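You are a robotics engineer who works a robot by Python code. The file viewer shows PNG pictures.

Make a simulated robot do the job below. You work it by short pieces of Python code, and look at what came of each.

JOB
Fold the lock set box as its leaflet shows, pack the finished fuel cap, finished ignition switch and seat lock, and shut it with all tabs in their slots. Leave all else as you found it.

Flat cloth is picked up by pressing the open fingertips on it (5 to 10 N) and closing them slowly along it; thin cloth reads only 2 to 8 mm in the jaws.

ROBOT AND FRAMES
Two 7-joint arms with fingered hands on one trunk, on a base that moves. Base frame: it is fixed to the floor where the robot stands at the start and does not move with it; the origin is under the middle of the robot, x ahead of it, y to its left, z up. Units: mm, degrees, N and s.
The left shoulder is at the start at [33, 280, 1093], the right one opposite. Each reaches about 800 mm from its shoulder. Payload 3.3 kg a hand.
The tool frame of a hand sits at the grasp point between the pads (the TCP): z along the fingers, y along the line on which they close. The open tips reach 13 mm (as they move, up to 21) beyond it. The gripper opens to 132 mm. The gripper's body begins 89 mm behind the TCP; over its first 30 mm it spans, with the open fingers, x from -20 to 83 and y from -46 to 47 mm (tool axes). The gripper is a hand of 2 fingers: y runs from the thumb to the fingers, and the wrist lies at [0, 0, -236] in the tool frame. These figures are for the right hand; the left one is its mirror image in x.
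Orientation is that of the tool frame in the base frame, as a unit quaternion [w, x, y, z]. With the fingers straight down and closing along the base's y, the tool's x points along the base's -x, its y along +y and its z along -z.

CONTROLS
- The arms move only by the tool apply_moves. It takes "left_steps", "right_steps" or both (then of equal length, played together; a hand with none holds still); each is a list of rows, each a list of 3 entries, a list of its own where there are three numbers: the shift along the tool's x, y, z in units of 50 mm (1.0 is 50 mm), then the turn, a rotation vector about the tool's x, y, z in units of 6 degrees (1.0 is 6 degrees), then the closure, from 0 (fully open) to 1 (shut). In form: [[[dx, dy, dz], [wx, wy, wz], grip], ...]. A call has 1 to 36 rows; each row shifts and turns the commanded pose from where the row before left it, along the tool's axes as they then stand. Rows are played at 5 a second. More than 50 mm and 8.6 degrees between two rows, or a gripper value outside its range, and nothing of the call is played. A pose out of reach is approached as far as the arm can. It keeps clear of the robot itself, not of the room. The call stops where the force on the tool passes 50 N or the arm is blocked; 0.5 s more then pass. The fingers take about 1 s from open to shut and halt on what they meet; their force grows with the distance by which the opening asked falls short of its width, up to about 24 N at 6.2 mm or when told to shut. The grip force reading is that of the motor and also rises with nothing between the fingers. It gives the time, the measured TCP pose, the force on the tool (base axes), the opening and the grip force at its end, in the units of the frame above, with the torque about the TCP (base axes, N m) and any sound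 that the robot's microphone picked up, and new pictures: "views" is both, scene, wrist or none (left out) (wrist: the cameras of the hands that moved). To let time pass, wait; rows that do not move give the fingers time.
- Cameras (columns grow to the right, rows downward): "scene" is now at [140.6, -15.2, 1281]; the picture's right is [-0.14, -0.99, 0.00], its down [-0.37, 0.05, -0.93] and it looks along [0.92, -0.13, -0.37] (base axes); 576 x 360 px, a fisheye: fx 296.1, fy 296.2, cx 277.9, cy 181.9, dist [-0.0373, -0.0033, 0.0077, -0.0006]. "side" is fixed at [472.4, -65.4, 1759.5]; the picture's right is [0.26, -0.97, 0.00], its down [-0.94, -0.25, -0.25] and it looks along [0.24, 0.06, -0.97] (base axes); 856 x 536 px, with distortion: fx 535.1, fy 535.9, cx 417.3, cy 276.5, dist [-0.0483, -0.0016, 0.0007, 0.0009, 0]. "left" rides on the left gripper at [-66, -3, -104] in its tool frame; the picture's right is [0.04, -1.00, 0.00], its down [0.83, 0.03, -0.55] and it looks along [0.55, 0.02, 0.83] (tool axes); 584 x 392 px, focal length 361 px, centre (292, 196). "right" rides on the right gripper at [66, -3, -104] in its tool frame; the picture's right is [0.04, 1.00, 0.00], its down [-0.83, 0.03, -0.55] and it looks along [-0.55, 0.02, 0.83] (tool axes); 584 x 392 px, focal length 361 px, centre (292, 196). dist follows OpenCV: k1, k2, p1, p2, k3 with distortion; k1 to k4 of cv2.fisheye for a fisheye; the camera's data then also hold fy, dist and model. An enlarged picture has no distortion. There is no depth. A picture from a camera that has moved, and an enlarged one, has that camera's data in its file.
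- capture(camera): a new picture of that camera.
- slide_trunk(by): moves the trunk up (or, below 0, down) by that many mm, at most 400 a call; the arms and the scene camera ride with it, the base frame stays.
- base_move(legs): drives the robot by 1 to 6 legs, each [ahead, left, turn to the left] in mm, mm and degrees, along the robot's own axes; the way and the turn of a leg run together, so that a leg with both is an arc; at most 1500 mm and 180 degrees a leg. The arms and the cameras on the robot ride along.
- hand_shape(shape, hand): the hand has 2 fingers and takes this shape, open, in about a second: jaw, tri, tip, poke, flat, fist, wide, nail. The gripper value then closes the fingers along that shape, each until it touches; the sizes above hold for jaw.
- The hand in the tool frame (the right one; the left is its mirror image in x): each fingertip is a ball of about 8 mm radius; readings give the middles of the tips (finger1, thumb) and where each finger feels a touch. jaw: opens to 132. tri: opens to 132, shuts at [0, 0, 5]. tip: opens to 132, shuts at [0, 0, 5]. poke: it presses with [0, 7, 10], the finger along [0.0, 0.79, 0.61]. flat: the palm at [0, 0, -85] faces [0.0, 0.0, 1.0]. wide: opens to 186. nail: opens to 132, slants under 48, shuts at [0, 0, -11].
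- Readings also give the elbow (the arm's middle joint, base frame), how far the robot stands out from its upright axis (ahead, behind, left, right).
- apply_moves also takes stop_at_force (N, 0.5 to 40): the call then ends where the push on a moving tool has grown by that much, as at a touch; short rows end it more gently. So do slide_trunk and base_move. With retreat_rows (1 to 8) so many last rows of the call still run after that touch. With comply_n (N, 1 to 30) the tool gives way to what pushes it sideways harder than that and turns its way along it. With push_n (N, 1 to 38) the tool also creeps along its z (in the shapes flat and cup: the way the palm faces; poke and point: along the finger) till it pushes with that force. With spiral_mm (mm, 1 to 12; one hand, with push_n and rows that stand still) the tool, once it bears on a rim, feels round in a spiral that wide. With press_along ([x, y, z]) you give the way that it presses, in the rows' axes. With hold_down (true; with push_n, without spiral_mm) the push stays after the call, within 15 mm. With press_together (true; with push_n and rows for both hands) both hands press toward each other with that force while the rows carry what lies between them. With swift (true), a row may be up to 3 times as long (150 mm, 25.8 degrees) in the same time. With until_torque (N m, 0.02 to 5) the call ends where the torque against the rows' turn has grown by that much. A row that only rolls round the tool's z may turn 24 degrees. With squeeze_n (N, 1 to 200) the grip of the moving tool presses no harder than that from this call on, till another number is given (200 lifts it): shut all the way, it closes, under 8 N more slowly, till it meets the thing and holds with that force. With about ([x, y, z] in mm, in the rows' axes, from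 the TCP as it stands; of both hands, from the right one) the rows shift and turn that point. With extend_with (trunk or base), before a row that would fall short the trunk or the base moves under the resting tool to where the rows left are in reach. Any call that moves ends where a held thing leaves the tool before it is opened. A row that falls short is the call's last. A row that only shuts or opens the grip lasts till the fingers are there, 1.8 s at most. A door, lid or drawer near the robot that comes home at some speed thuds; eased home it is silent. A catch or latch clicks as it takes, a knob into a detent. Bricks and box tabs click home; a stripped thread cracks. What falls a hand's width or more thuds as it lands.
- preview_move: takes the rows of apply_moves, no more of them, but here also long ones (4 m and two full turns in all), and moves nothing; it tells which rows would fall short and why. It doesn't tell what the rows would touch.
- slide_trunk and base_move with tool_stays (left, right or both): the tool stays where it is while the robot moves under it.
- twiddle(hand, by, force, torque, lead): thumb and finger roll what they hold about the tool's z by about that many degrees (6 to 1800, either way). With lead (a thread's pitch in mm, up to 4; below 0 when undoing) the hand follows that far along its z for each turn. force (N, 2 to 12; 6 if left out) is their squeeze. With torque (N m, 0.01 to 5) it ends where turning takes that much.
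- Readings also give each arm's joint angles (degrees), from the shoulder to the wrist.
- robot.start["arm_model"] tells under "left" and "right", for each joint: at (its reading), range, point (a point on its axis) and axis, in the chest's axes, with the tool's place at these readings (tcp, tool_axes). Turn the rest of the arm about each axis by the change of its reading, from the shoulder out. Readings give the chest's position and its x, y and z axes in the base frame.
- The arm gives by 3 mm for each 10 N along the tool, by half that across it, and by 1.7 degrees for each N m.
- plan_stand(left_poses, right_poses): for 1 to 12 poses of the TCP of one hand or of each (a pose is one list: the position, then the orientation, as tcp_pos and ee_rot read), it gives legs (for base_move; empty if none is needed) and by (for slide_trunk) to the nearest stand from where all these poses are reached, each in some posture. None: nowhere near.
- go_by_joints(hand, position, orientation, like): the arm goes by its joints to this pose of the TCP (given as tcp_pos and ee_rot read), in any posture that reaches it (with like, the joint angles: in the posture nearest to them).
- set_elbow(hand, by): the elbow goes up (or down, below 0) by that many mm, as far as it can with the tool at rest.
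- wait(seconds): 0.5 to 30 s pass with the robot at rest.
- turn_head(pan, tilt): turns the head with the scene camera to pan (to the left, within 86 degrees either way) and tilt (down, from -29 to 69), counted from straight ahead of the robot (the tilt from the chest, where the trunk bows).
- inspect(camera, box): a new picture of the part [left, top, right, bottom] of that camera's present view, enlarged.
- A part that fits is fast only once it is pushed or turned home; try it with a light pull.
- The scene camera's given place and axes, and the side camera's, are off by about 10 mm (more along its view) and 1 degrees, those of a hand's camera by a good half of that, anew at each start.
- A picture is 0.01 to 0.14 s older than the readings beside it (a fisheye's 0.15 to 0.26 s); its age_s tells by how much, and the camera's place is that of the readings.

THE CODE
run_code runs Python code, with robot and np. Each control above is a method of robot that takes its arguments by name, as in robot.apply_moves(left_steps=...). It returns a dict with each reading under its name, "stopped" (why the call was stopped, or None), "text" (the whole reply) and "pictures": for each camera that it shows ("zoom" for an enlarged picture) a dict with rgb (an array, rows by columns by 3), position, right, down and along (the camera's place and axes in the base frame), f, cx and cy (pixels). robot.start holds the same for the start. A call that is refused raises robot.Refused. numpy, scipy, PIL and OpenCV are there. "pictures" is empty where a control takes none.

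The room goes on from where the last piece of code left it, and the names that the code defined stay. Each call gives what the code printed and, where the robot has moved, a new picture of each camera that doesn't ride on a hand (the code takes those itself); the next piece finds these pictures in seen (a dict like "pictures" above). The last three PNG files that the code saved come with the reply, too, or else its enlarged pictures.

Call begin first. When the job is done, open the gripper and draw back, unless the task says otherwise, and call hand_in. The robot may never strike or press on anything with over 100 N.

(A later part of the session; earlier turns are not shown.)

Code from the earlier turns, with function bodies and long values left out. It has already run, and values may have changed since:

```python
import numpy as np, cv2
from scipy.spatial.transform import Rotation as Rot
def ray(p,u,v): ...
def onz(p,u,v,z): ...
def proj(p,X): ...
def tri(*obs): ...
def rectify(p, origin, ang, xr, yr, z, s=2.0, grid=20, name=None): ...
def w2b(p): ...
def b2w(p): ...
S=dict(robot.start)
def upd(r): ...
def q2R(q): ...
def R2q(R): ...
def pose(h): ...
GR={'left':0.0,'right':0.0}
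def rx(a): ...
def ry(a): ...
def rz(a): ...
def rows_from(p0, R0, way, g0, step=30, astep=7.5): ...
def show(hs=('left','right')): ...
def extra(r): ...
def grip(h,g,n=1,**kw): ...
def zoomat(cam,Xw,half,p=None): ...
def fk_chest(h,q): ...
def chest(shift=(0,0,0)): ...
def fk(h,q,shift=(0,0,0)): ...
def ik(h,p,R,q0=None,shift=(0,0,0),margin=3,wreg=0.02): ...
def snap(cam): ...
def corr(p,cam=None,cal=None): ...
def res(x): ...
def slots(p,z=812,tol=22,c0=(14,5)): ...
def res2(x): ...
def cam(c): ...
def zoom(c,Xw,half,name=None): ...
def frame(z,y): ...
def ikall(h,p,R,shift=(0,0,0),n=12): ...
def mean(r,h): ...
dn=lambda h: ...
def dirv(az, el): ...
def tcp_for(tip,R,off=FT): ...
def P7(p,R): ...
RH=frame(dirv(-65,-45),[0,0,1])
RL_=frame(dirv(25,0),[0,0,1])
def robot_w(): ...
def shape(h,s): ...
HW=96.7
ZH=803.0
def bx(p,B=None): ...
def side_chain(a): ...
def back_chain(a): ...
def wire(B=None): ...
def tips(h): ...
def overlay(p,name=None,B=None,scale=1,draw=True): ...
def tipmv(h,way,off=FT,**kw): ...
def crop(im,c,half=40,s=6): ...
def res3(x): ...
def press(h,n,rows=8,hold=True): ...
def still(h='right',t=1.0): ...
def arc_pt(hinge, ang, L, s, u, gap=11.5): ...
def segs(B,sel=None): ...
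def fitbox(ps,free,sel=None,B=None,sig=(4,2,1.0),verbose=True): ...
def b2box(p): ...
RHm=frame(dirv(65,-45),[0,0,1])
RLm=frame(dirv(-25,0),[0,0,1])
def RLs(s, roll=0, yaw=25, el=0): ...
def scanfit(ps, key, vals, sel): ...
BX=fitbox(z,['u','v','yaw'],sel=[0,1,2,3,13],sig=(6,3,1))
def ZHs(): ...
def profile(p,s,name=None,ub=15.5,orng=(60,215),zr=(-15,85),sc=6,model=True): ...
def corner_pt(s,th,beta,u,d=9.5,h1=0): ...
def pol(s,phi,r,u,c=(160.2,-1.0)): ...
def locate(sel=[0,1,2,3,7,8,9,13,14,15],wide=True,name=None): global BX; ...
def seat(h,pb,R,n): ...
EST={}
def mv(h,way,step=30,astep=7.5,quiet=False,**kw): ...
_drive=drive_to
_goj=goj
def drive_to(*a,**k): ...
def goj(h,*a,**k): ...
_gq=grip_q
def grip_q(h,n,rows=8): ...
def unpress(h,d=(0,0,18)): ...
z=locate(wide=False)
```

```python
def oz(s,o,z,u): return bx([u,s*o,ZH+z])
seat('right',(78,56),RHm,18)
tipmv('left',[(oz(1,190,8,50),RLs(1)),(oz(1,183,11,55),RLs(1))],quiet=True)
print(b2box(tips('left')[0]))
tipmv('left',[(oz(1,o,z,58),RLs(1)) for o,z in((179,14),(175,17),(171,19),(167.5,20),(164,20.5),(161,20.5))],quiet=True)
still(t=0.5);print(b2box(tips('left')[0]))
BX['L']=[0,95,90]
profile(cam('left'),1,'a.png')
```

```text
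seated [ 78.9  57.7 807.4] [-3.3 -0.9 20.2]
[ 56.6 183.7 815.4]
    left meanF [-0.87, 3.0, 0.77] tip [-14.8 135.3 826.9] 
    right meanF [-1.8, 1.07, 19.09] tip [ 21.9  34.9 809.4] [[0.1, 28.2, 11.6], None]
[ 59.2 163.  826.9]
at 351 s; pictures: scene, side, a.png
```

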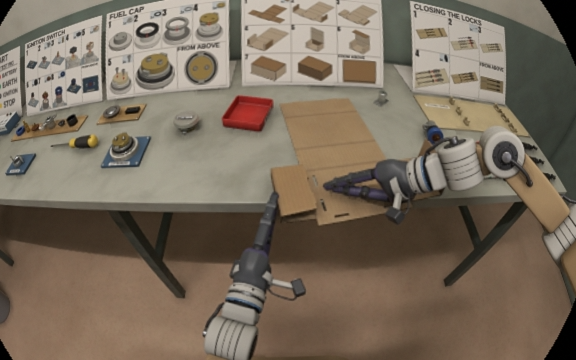

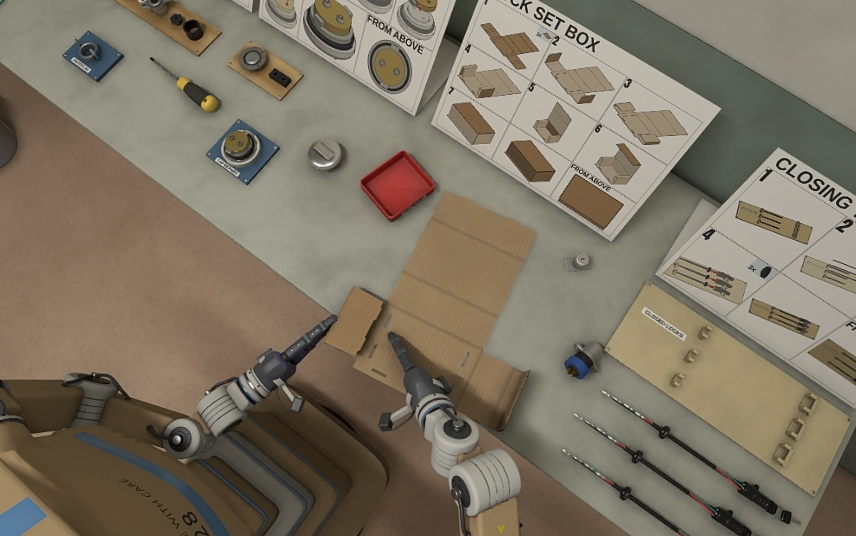

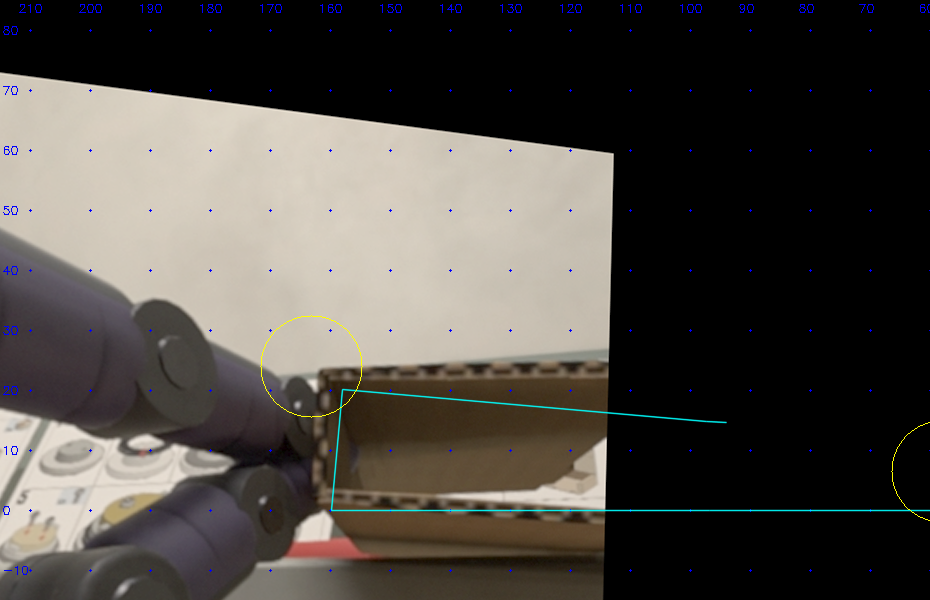

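```python
tipmv('left',[(oz(1,o,z,58),RLs(1)) for o,z in((158,18.5),(155,17),(152,16))],quiet=True)
still(t=0.5);print(b2box(tips('left')[0]))
BX['L']=[0,110,85]
profile(cam('left'),1,'a.png');overlay(zoom('side',[0,90,800],60),'b.png')
```

```text
left meanF [-4.14, 9.65, 1.18] tip [-14.2 130.  821.9] 
    right meanF [1.69, -2.26, 17.79] tip [ 24.1  32.2 809.4] [[0.0, 26.8, 10.3], None]
[ 58.9 157.7 821.9]
at 353 s; pictures: scene, side, a.png, b.png
```

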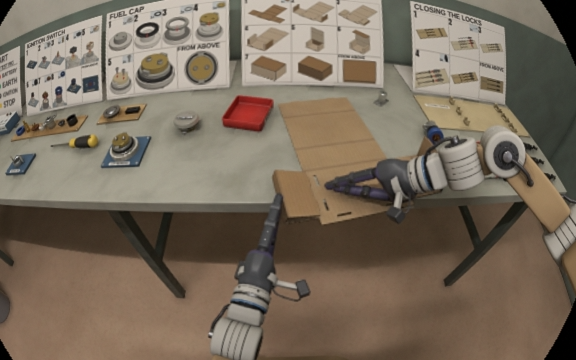

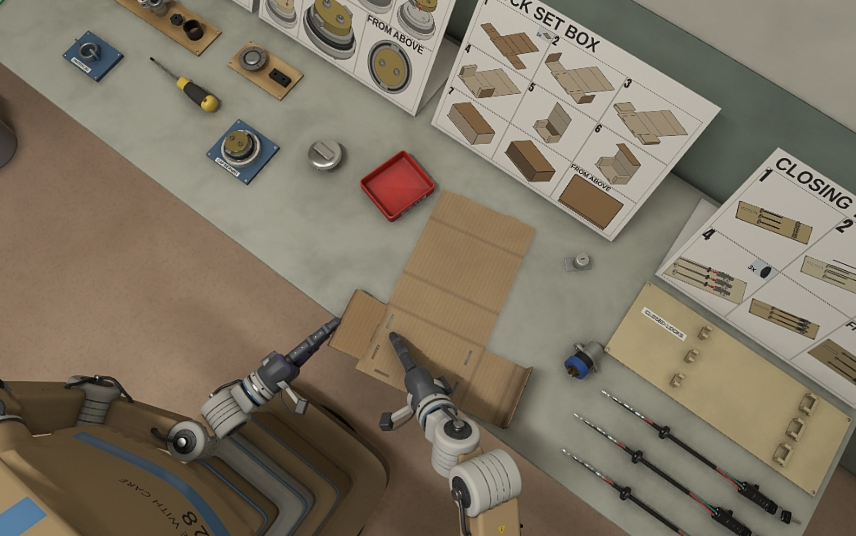

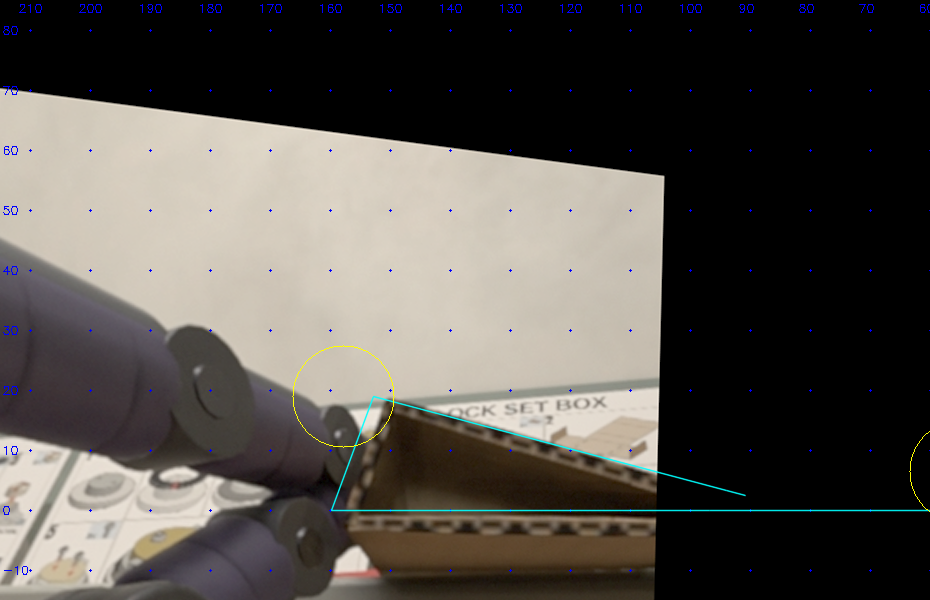

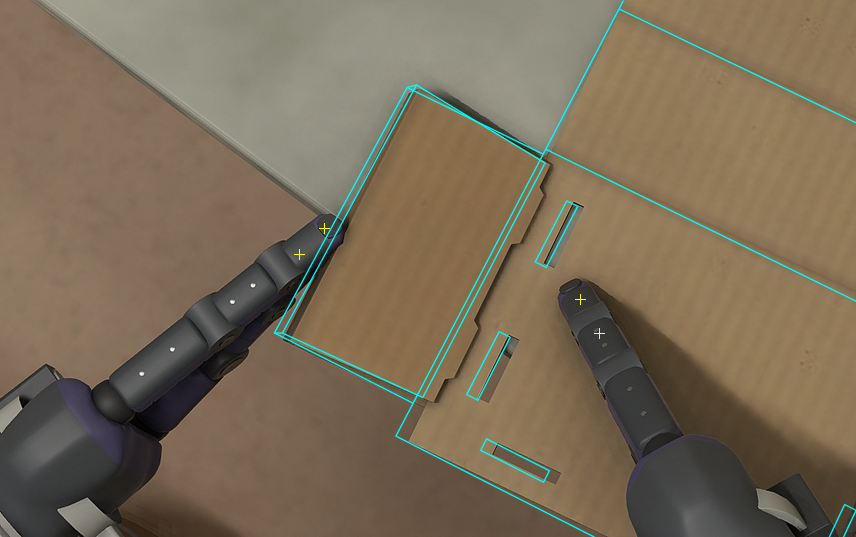

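```python
tipmv('left',(oz(1,175,22,56),RLs(1,20)),quiet=True)
z=locate(wide=False);scanfit([z],('L',1),np.arange(60,110),[4])
profile(cam('left'),1,'b.png')
tipmv('left',(oz(1,171,21,58),RLs(1,45)),quiet=True)
tipmv('left',[(oz(1,o,z,58),RLs(1,45)) for o,z in((166,20.5),(162,20),(158,18.5),(155,17),(152.5,16))],quiet=True)
still(t=0.5);print(b2box(tips('left')[0]))
BX['L']=[0,115,80]
profile(cam('left'),1,'a.png')
```

```text
fit {'u': -44.1, 'v': -40.2, 'yaw': 11.1, 'R': [0.0, 0.0, 92.0], 'L': [0, 110, 85], 'B': [0, 0, 0]}
scan ('L', 1) 75.0
    left meanF [-1.21, 4.42, 3.4] tip [-17.2 121.1 821.2] 
    right meanF [1.52, -1.65, 17.87] tip [ 24.1  32.2 809.4] [[0.1, 27.2, 11.3], None]
[ 57.5 153.1 821.2]
at 357 s; pictures: scene, side, b.png, a.png
```

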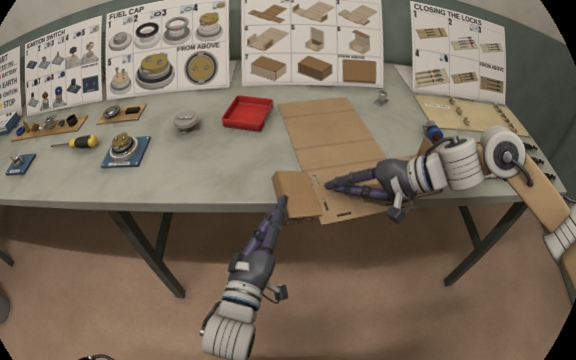

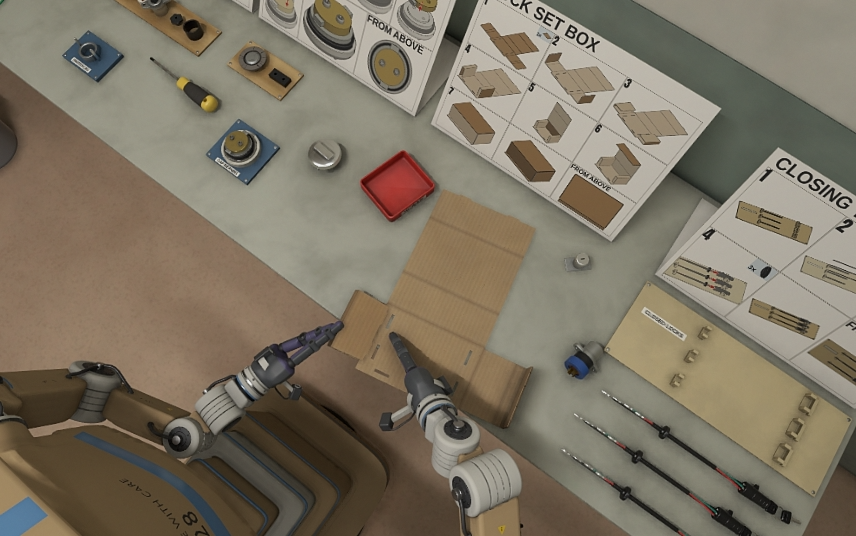

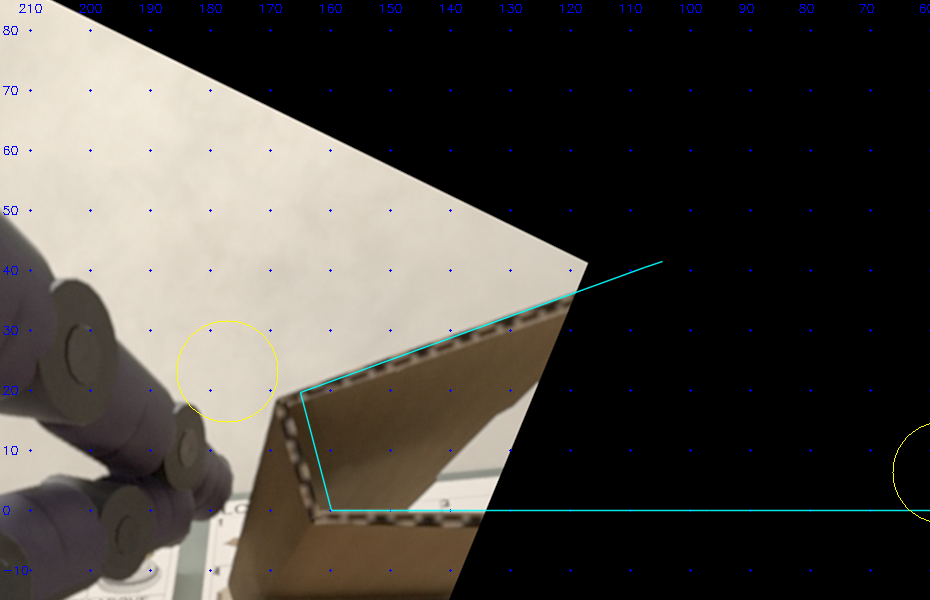

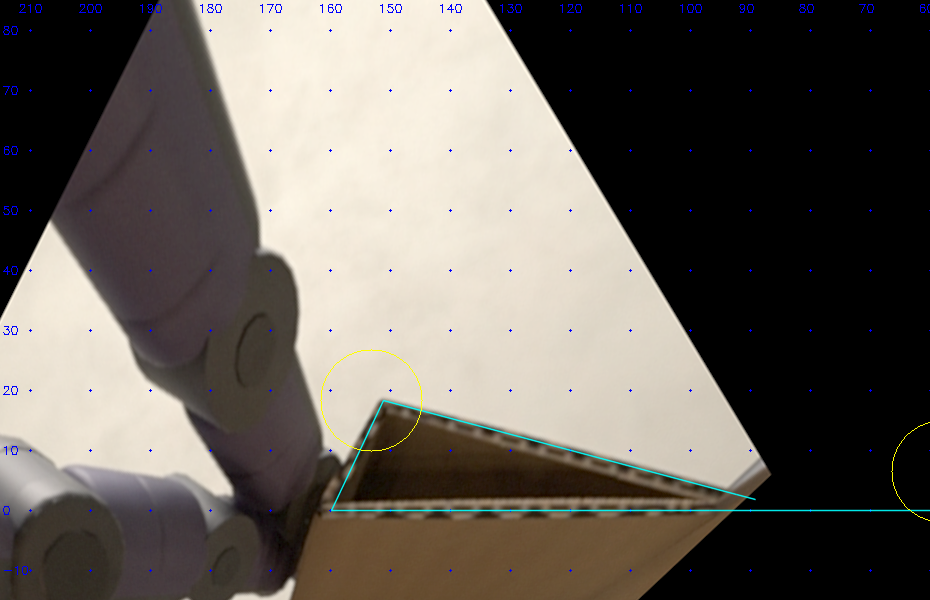

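```python
still(t=4)
tipmv('left',[(oz(1,165,23,56),RLs(1,45)),(oz(1,185,25,40),RLs(1,30))],quiet=True)
unpress('right')
tipmv('left',(oz(1,165,55,-30),RLs(1,0)),quiet=True)
z=locate(wide=False)
BX['L']=[0,90,88]
profile(cam('left'),1,'a.png')
```

```text
left meanF [-1.01, 3.98, 3.35] tip [-17.2 120.9 821.1] 
    right meanF [1.8, -1.6, 18.01] tip [ 24.1  32.2 809.4] [[0.6, 26.8, 11.4], None]
  >> left hand out of reach, approached as far as the arm can: row 3 (row 3: the arm would meet the robot's body; short by 10.0 mm and 3.0 degrees) | left joints allow a turn about the tool's z of: [150.0, -200.0]
fit {'u': -42.6, 'v': -40.6, 'yaw': 11.3, 'R': [0.0, 0.0, 92.0], 'L': [0, 115, 80], 'B': [0, 0, 0]}
at 364 s; pictures: scene, side, a.png
```

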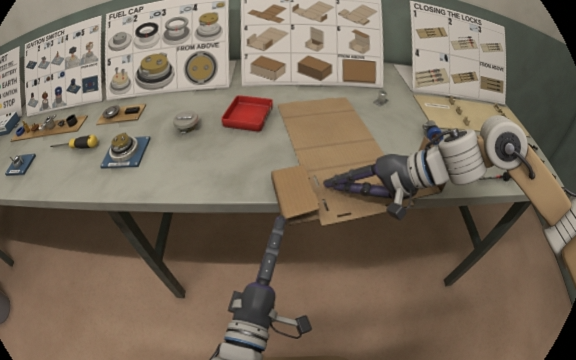

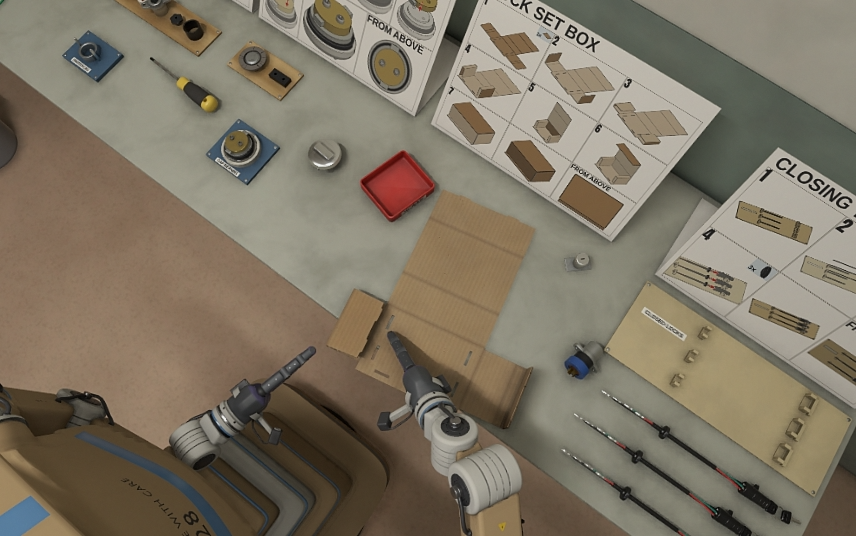

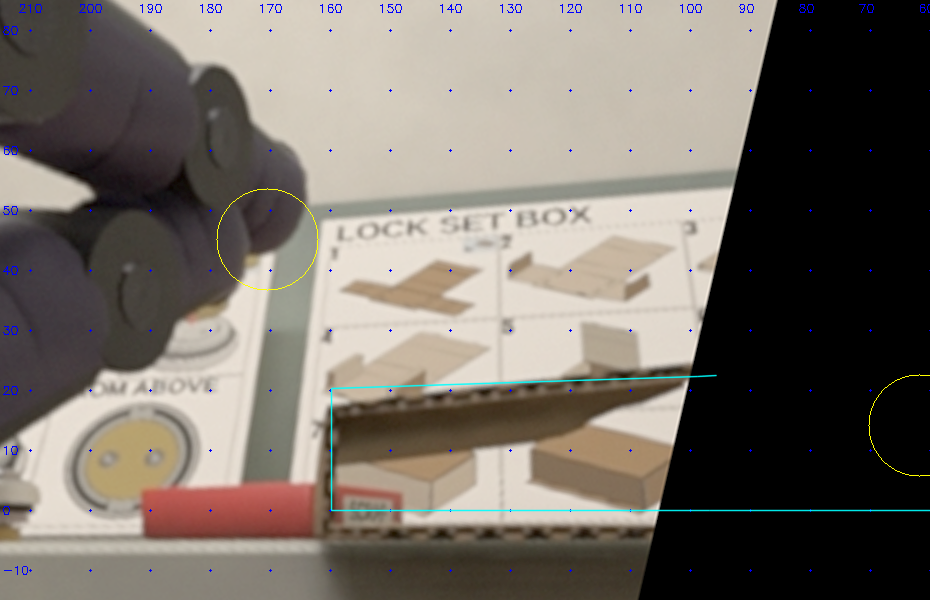

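```python
BX['L']=[0,92,83]
def safe_path(h,tip,R):
    r=robot.preview_move(**{h+'_steps':rows_from(*pose(h),[(tcp_for(tip,R),R,0)],0)})
    return r['text'].split('\n')[0]
tipmv('right',(tips('right')[0]+[0,0,90],RHm),quiet=True)
tipmv('left',([-80,200,860],RLm),quiet=True)
drive_to(-700,-90)
goj('right',tcp_for([-330,-270,860],RL_),RL_,like=[-8,28,-50,112,30,5,10])
goj('left',tcp_for([-220,-20,910],RH),RH,like=[75,25,-85,103,-43,-19,87])
drive_to(-470,-90)
z=locate(wide=False,name='a.png')
```

```text
robot [-701.   -89.4   -0.7]
right p [-345.  -276.1  827. ] z [0.91, 0.42, 0.0] y [0.0, -0.0, 1.0] F [ 0.7  0.6 -0.4] M [0.01, -0.03, 0.01] w 0.1 gf 0.1 tips [[0.4, 33.0, 16.8], [0.1, 22.5, 1.9]] q [-24.4, 41.1, -33.5, 130.9, 23.3, 0.4, 14.3]
left p [-234.3   11.8  899. ] z [0.29, -0.64, -0.71] y [0.3, -0.64, 0.71] F [ 0.2  0.2 -0.3] M [-0.02, -0.02, 0.0] w 0.3 gf 0.0 tips [[-0.6, 34.3, 16.6], [0.0, 23.7, 0.4]] q [86.4, 43.9, -71.9, 109.4, -59.0, -0.5, 89.8]
robot [-469.4  -88.6   -0.2]
fit {'u': -42.6, 'v': -40.6, 'yaw': 11.3, 'R': [0.0, 0.0, 92.0], 'L': [0, 92, 83], 'B': [0, 0, 0]}
at 378 s; pictures: scene, side, a.png
```

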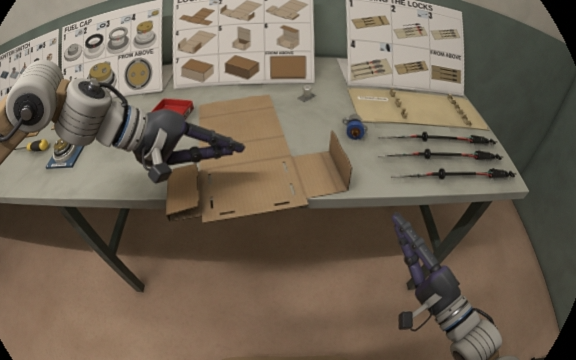

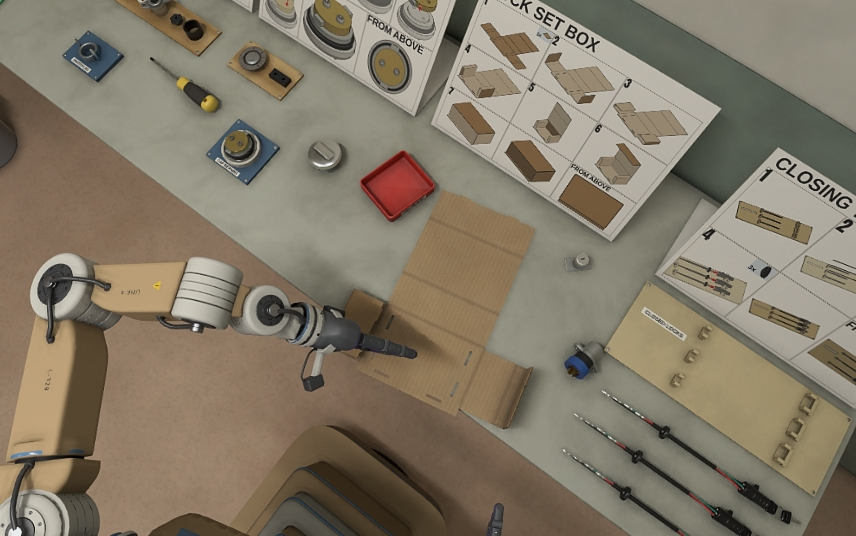

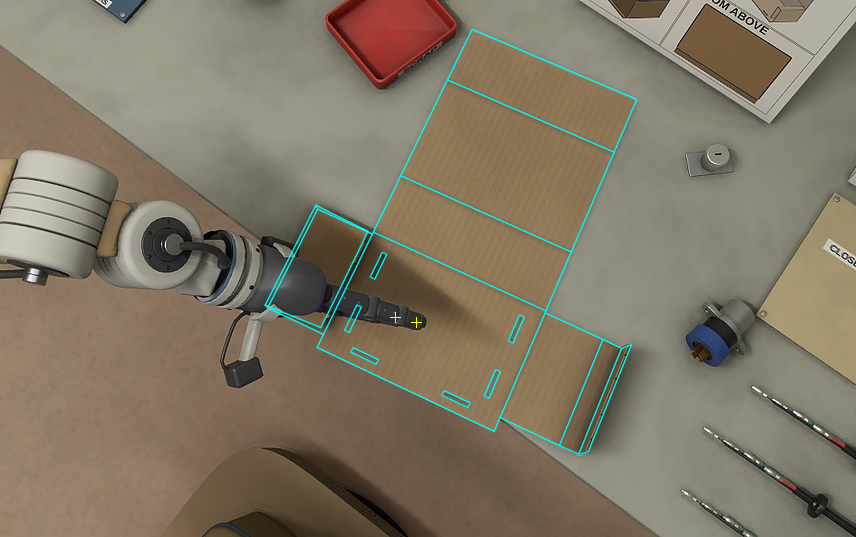

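```python
def drag(h,pb,R,d,n=5):
    tipmv(h,[(bx([pb[0],pb[1],840]),R)],quiet=True)
    tipmv(h,(bx([pb[0],pb[1],813]),R),quiet=True,step=10)
    r=upd(robot.apply_moves(**{h+'_steps':[[[0,0,0],[0,0,0],GR[h]]]*6},push_n=n,press_along=dn(h)));EST.pop(h,None)
    p,R_=pose(h)
    mv(h,(p+[d[0],d[1],0],R_,GR[h]),step=5,push_n=n,press_along=dn(h),quiet=True)
    unpress(h,(0,0,25))
drag('left',(85,-125),RH,(-53,28))
BX.update(u=-66,v=5,yaw=-1)
z=locate(name='a.png')
```

```text
fit {'u': -65.7, 'v': -0.7, 'yaw': 0.6, 'R': [0.0, 0.0, 92.0], 'L': [0, 92, 83], 'B': [0, 0, 0]}
at 387 s; pictures: scene, side, a.png
```

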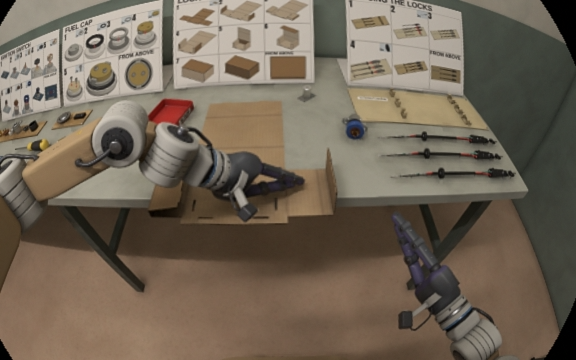

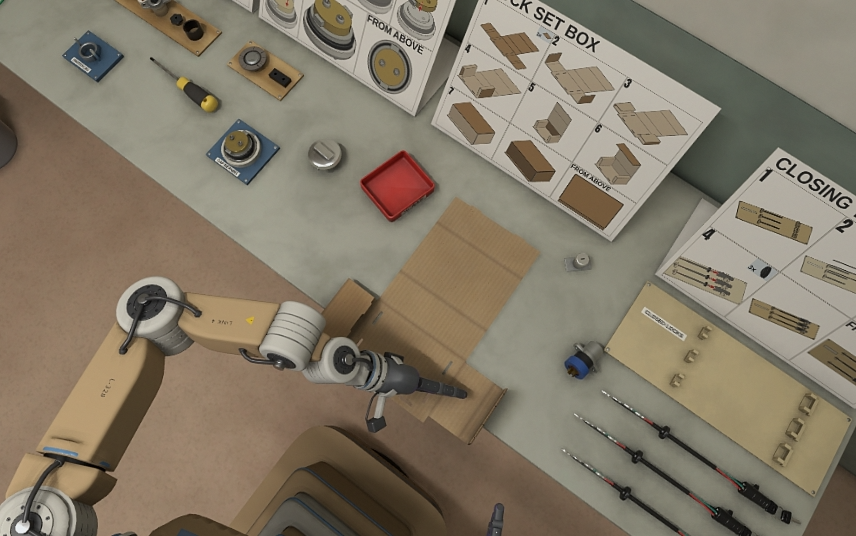

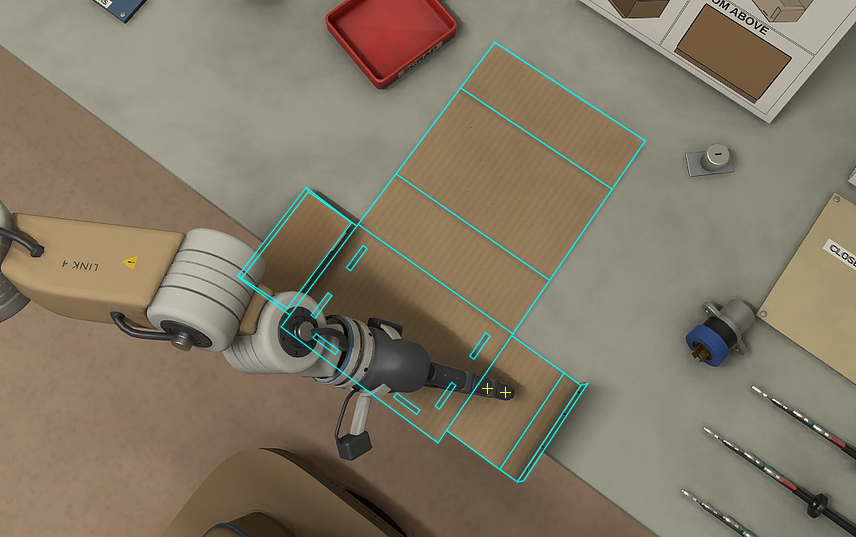

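```python
seat('left',(66,-135),RH,18)
tipmv('right',[(pol(-1,-45,30,-15),RLs(-1)),(pol(-1,-45,27,39),RLs(-1))],quiet=True)
print(b2box(tips('right')[0]))
profile(cam('right'),-1,'b.png')
tipmv('right',[(pol(-1,a,21.5,39),RLs(-1)) for a in range(-35,41,5)],quiet=True)
still(t=1.0)
BX['R']=[0,55,90]
profile(cam('right'),-1,'a.png')
```

```text
seated [  67.2 -135.9  809.7] [-1.4  1.3 20.6]
[  40.4 -180.7  784.5]
    left meanF [-0.72, -0.64, 18.62] tip [   2.9 -135.8  808.1] [[0.5, 29.5, 12.1], None]
    right meanF [0.03, -2.77, -2.88] tip [ -26.5 -176.6  813. ]
at 396 s; pictures: scene, side, b.png, a.png
```

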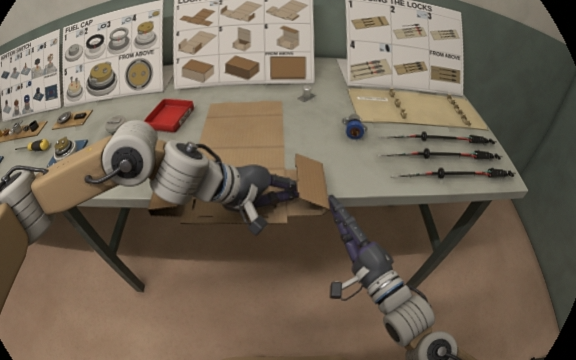

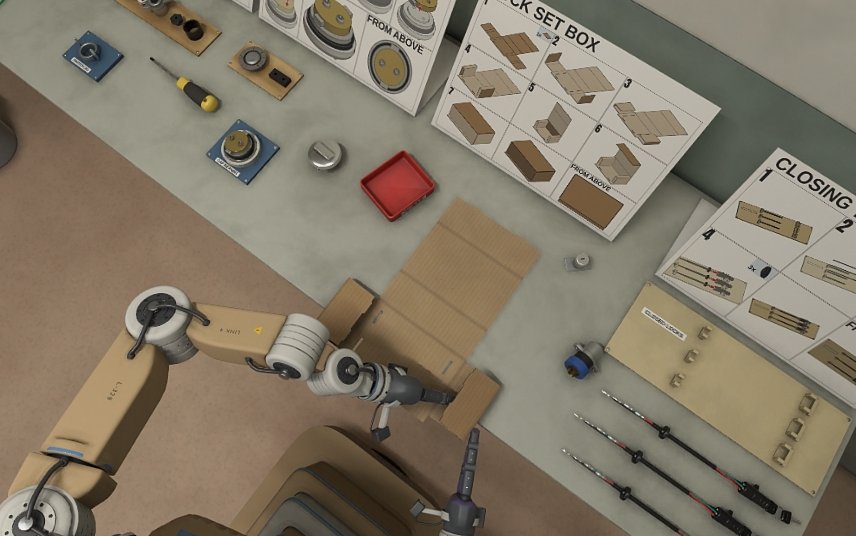

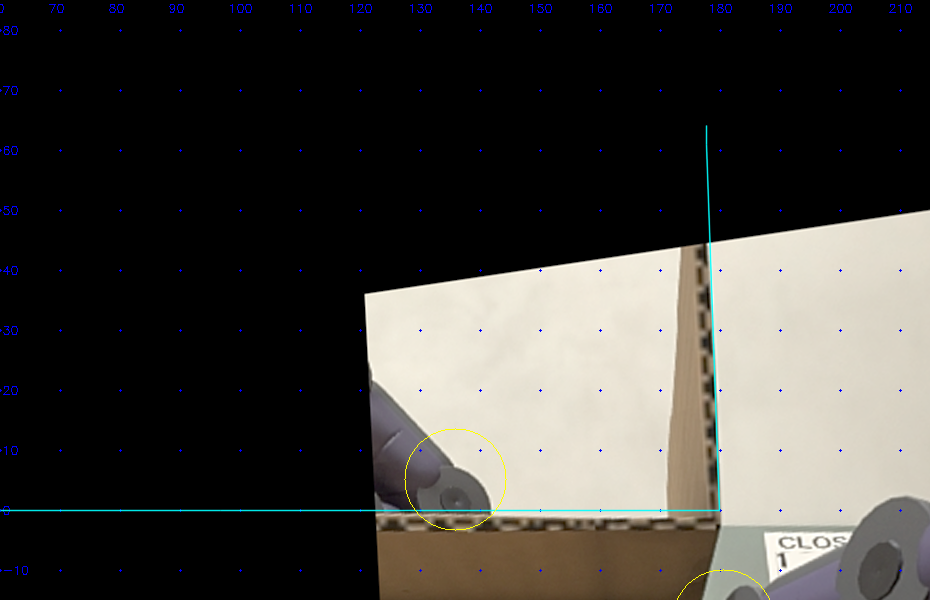

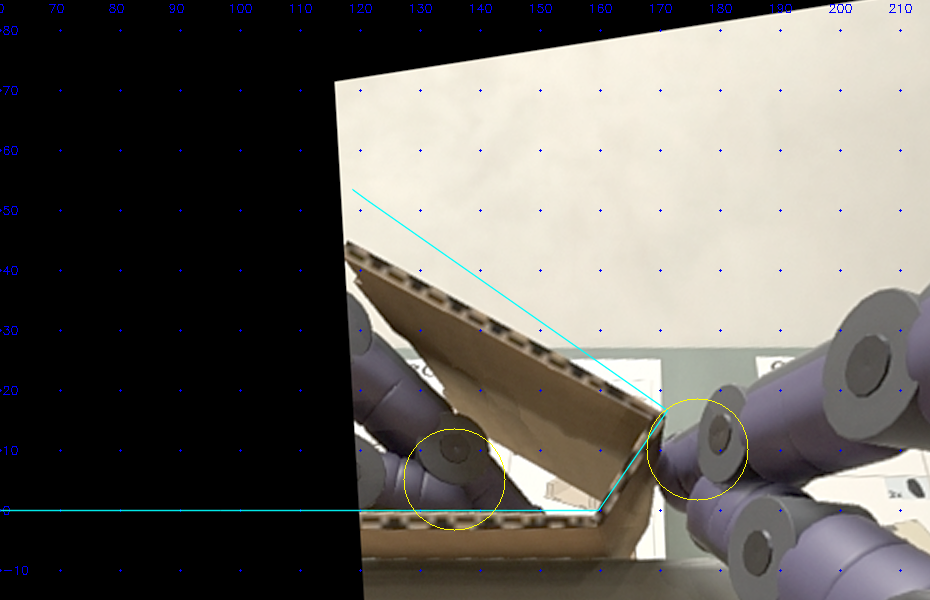

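```python
still(t=2.0)
tipmv('right',[(pol(-1,10,23,39),RLs(-1)),(pol(-1,-10,27,39),RLs(-1))],quiet=True)
unpress('left',(0,0,16))
tipmv('left',(bx([66,-109,824]),RH),quiet=True)
BX['R']=[0,30,93];z=locate(wide=False)
seat('left',(66,-108),RH,18)
tipmv('right',[(pol(-1,a,22,41),RLs(-1)) for a in range(-4,71,6)],quiet=True)
still(t=2.0)
BX['R']=[0,82,88]
profile(cam('right'),-1,'a.png')
```

```text
left meanF [-0.62, -0.58, 18.81] tip [   3.  -135.8  808.1] [[0.1, 29.1, 12.0], None]
    right meanF [-0.23, -2.68, -2.7] tip [ -26.5 -176.3  813.2] 
fit {'u': -65.4, 'v': 4.7, 'yaw': -0.5, 'R': [0, 30, 93], 'L': [0, 92, 83], 'B': [0, 0, 0]}
   seated [  67.4 -109.4  808.7] [-1.1 -0.1 20.5]
    left meanF [-0.74, -0.11, 19.01] tip [   1.2 -102.6  808. ] [[0.0, 29.1, 11.6], None]
    right meanF [-1.0, -3.8, -2.6] tip [ -26.8 -164.7  821.7]
at 410 s; pictures: scene, side, a.png
```

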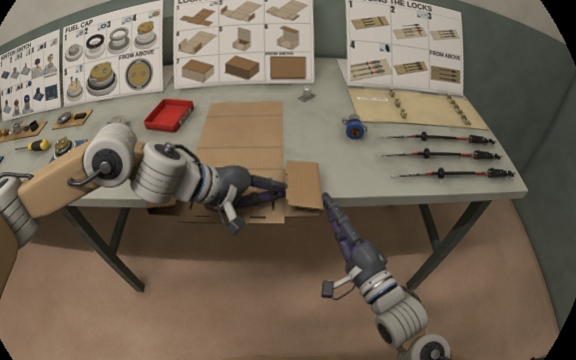

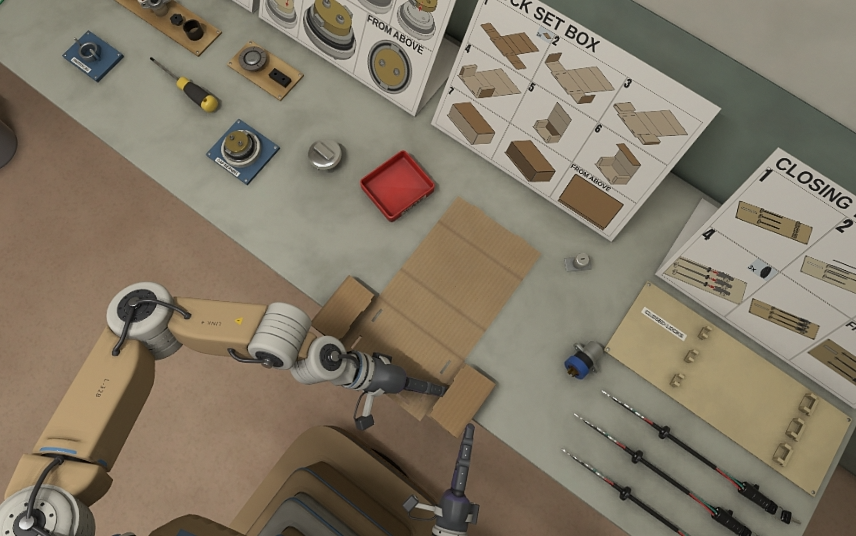

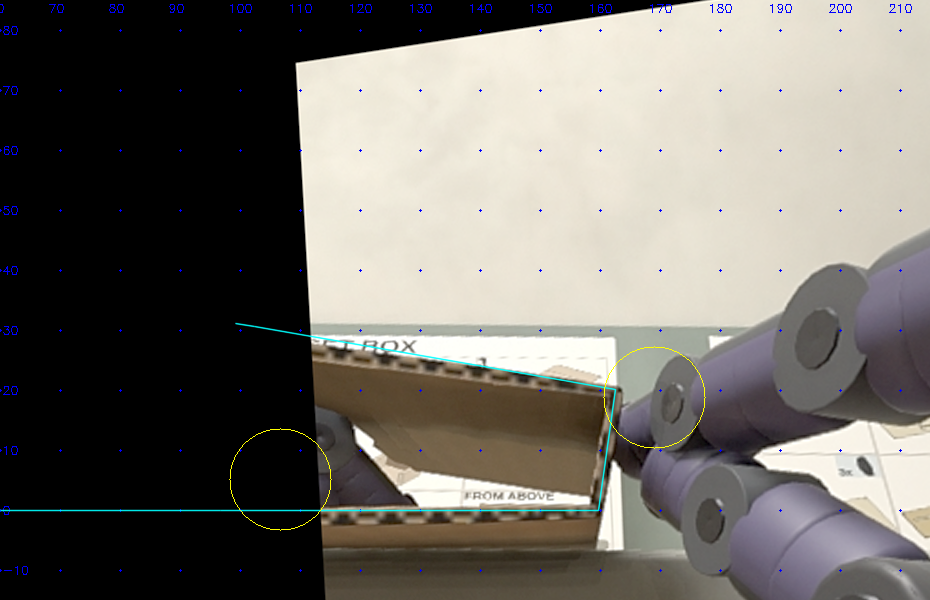

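```python
tipmv('right',[(pol(-1,40,23,41),RLs(-1)),(pol(-1,15,29,41),RLs(-1))],quiet=True)
unpress('left',(0,0,16))
tipmv('left',(bx([68,-58,828]),RH),quiet=True)
BX['R']=[0,52,93];z=locate(wide=False)
seat('left',(68,-56),RH,18)
tipmv('right',[(oz(-1,184,10,42),RLs(-1,15))],quiet=True)
tipmv('right',[(oz(-1,o,z,46),RLs(-1,r)) for o,z,r in((179,13,20),(175,16,25),(171,18,30),(167,19.5,35),(163,20,40),(159,19,45),(155.5,17.5,45))],quiet=True)
still(t=0.5);print(b2box(tips('right')[0]))
BX['R']=[0,110,85]
profile(cam('right'),-1,'a.png')
```

```text
fit {'u': -64.9, 'v': 10.9, 'yaw': -1.9, 'R': [0, 52, 93], 'L': [0, 92, 83], 'B': [0, 0, 0]}
   seated [ 69.8 -57.1 809.6] [-2.5  0.7 20.9]
    left meanF [-1.67, 0.28, 18.5] tip [  2.1 -46.5 808. ] [[-0.5, 28.4, 11.0], None]
    right meanF [-2.24, -6.84, 2.21] tip [ -22.4 -149.9  818.6] 
[  47.8 -159.3  818.6]
at 419 s; pictures: scene, side, a.png
```

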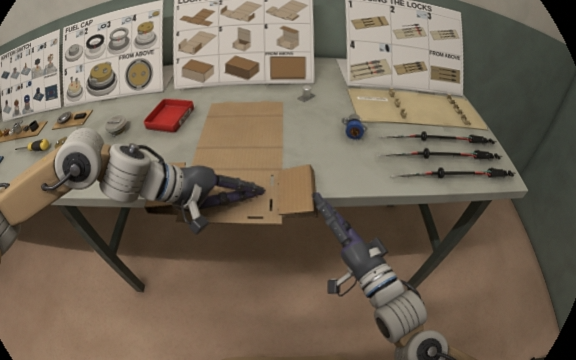

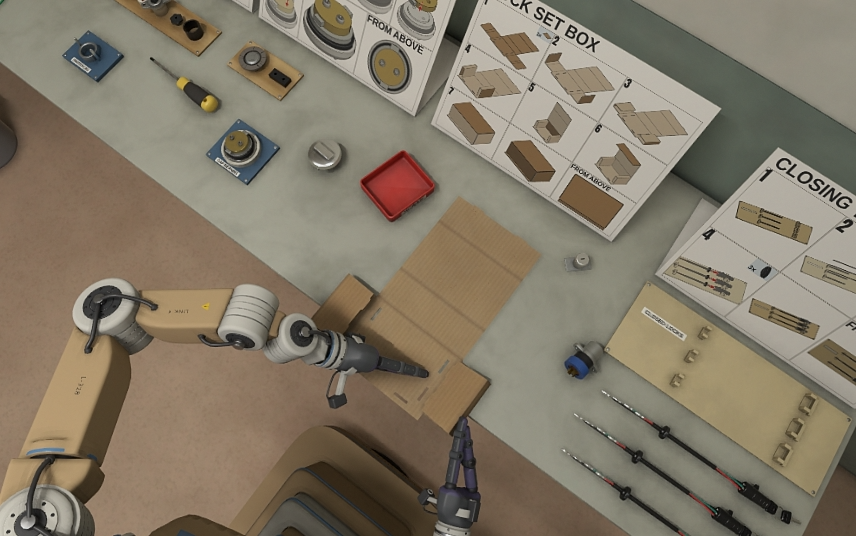

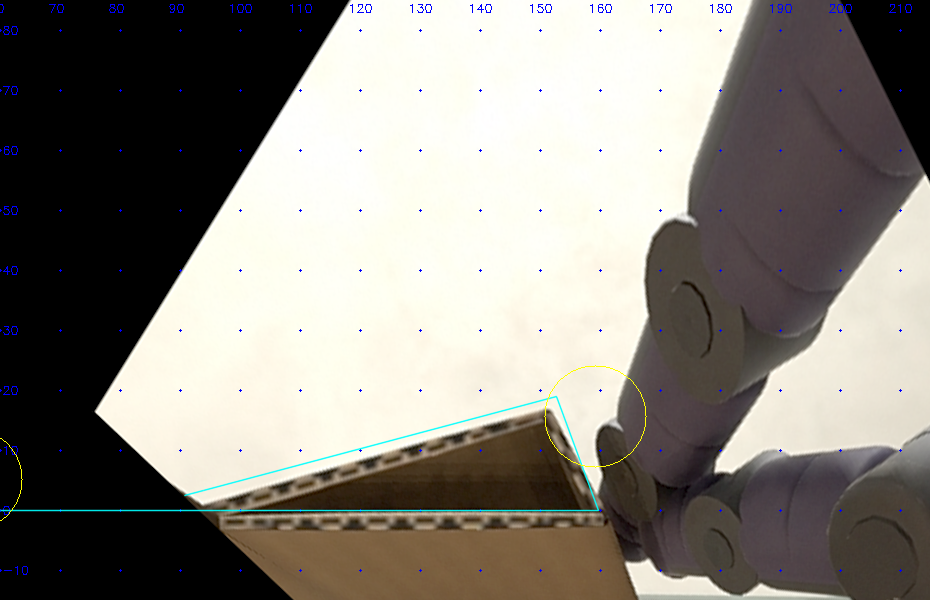

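```python
still(t=4)
tipmv('right',[(oz(-1,167,22,45),RLs(-1,45)),(oz(-1,185,25,30),RLs(-1,30)),(oz(-1,175,40,-20),RLs(-1,15))],quiet=True)
BX['R']=[0,90,88]
z=locate(wide=False,name='b.png')
profile(cam('right'),-1,'a.png')
```

```text
left meanF [-1.45, -0.5, 18.45] tip [  2.1 -46.5 808.2] [[-0.6, 28.1, 12.0], None]
    right meanF [-1.92, -6.24, 1.81] tip [ -22.4 -149.4  818.4] 
fit {'u': -64.6, 'v': 10.7, 'yaw': -1.8, 'R': [0, 90, 88], 'L': [0, 92, 83], 'B': [0, 0, 0]}
at 425 s; pictures: scene, side, b.png, a.png
```

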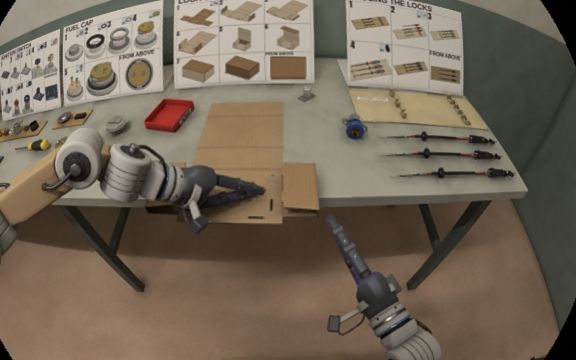

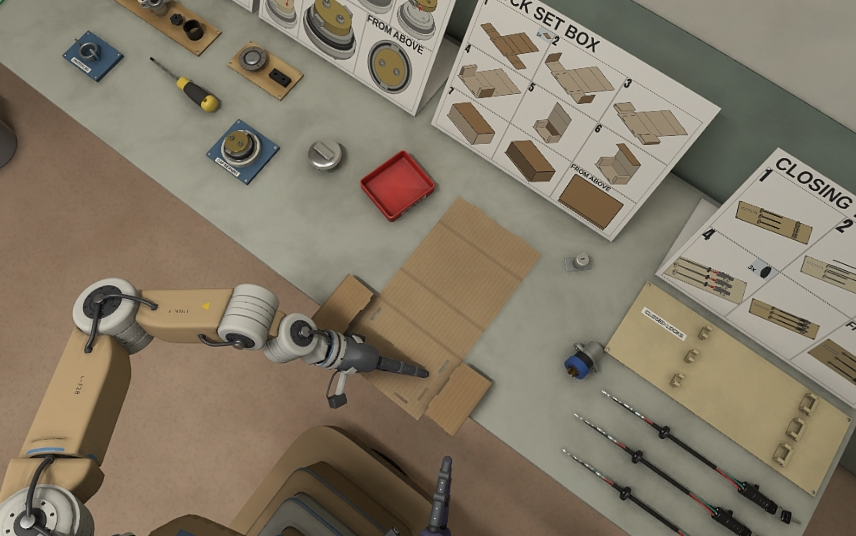

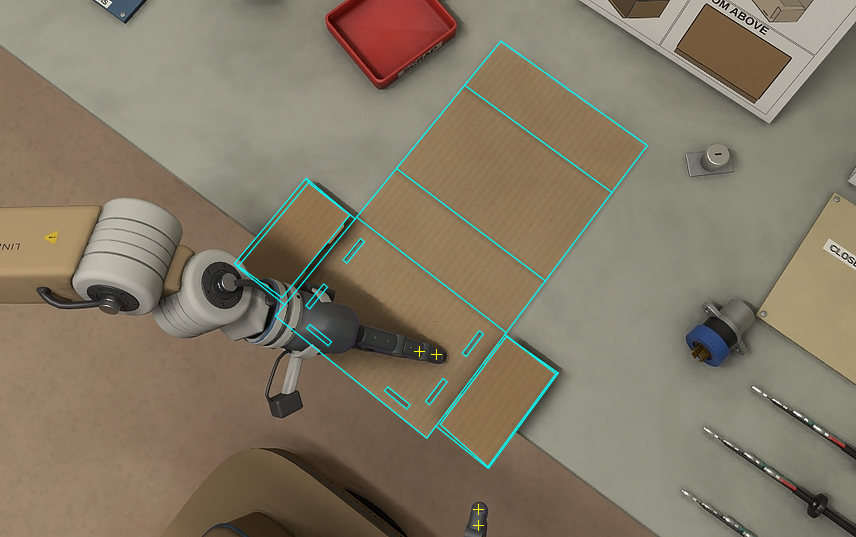

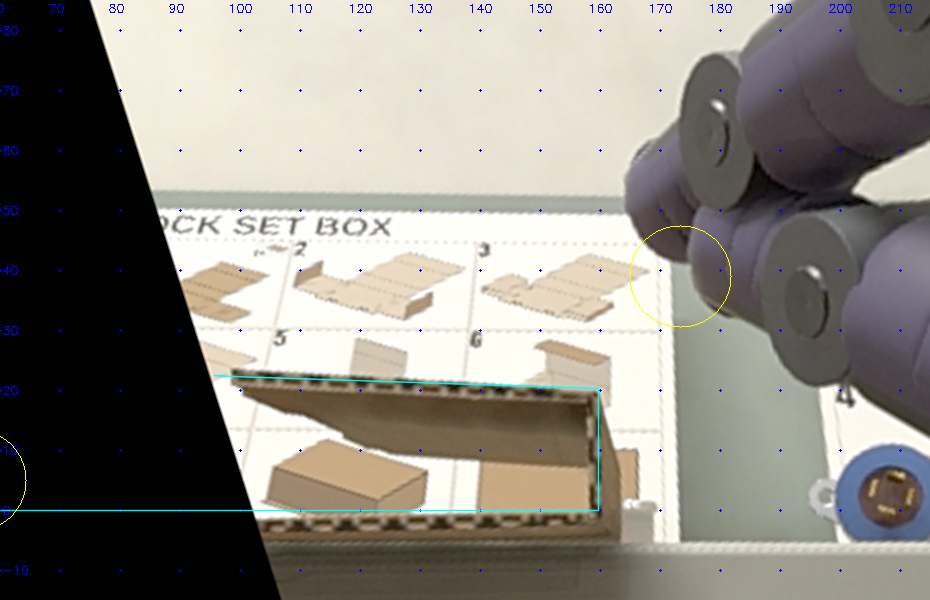

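```python
BX['R']=[0,92,85.5]
H1=np.array([HW,-1.0])
tipmv('right',[(arc_pt(H1,-5,50,-1,-15,gap=14),RLs(-1)),(arc_pt(H1,-5,50,-1,36,gap=14),RLs(-1))],quiet=True)
tipmv('right',[(arc_pt(H1,a,50,-1,min(60,36+max(0,a-45)),gap=9.5),RLs(-1)) for a in range(0,85,6)],quiet=True)
still(t=0.5)
BX['R']=[80,92,85.5]
profile(cam('right'),-1,'a.png',orng=(40,160),sc=7)
```

```text
left meanF [-1.4, -1.43, 19.0] tip [  2.8 -47.  807.9] [[-0.3, 27.8, 11.4], None]
    right meanF [0.17, -1.14, -0.05] tip [  -9.1 -103.8  848.6]
at 430 s; pictures: scene, side, a.png
```

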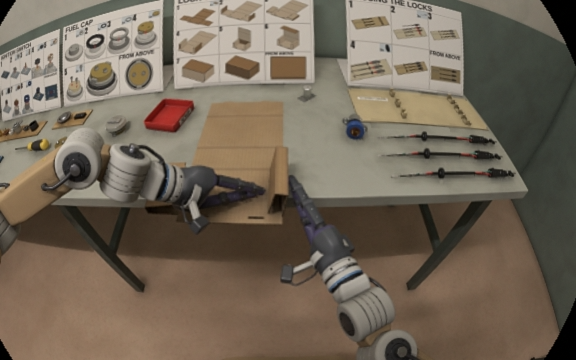

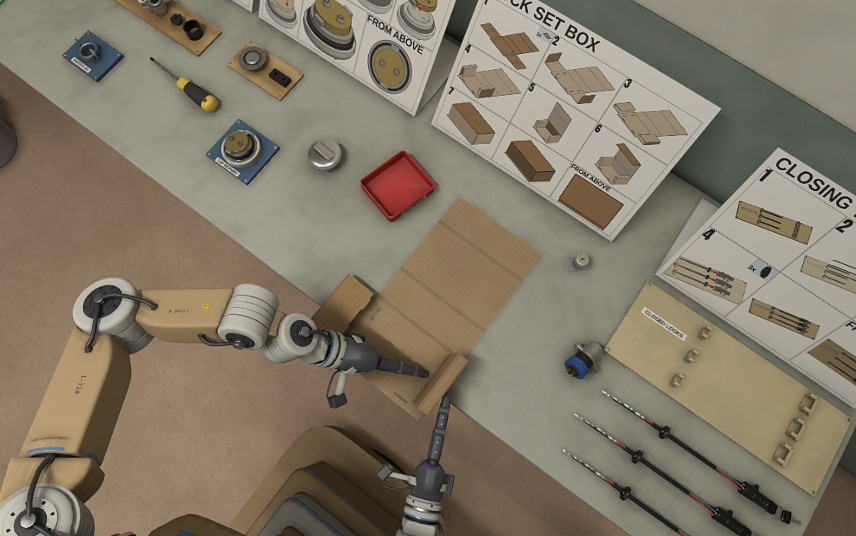

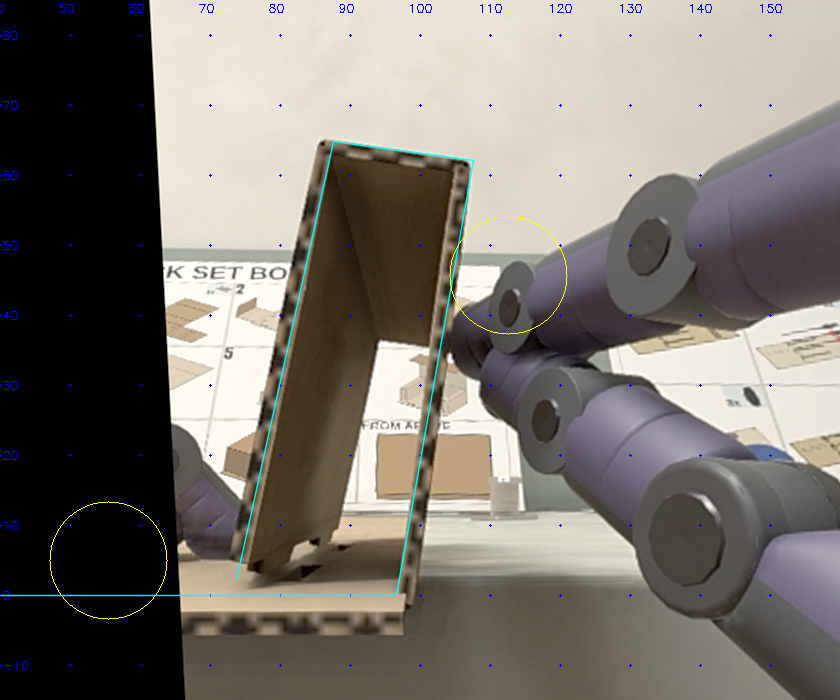

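```python
r=tipmv('right',[(arc_pt(H1,a,50,-1,60,gap=9.5),RLs(-1)) for a in range(86,99,2)])
still(t=0.5)
BX['R']=[93,90,87]
profile(cam('right'),-1,'a.png',orng=(40,160),sc=7)
z=zoom('right',bx([40,-78,805]),60,'b.png')
```

```text
>> left_touch: [[0.8, 27.8, 12.1], -] | right joints allow a turn about the tool's z of: [100.0, -180.0]
right p [-21.9 -97.1 818.7] z [0.92, 0.4, -0.0] y [0.0, 0.0, 1.0] F [ 0.2 -2.2 -0.5] M [0.07, 0.02, -0.06] w 0.1 gf 0.1 tips [[0.3, 33.0, 16.3], [-0.2, 22.2, 2.2]] q [-1.2, 2.8, -46.4, 106.7, 23.1, -9.7, -5.9]
   tips [ -7.  -90.4 851.7] [-19.8 -96.4 840.9]
    left meanF [-1.48, -0.89, 18.54] tip [  2.8 -47.  807.9] [[0.7, 28.7, 11.6], None]
    right meanF [0.4, -2.31, -0.61] tip [ -7.  -90.4 851.6]
at 433 s; pictures: scene, side, a.png, b.png
```

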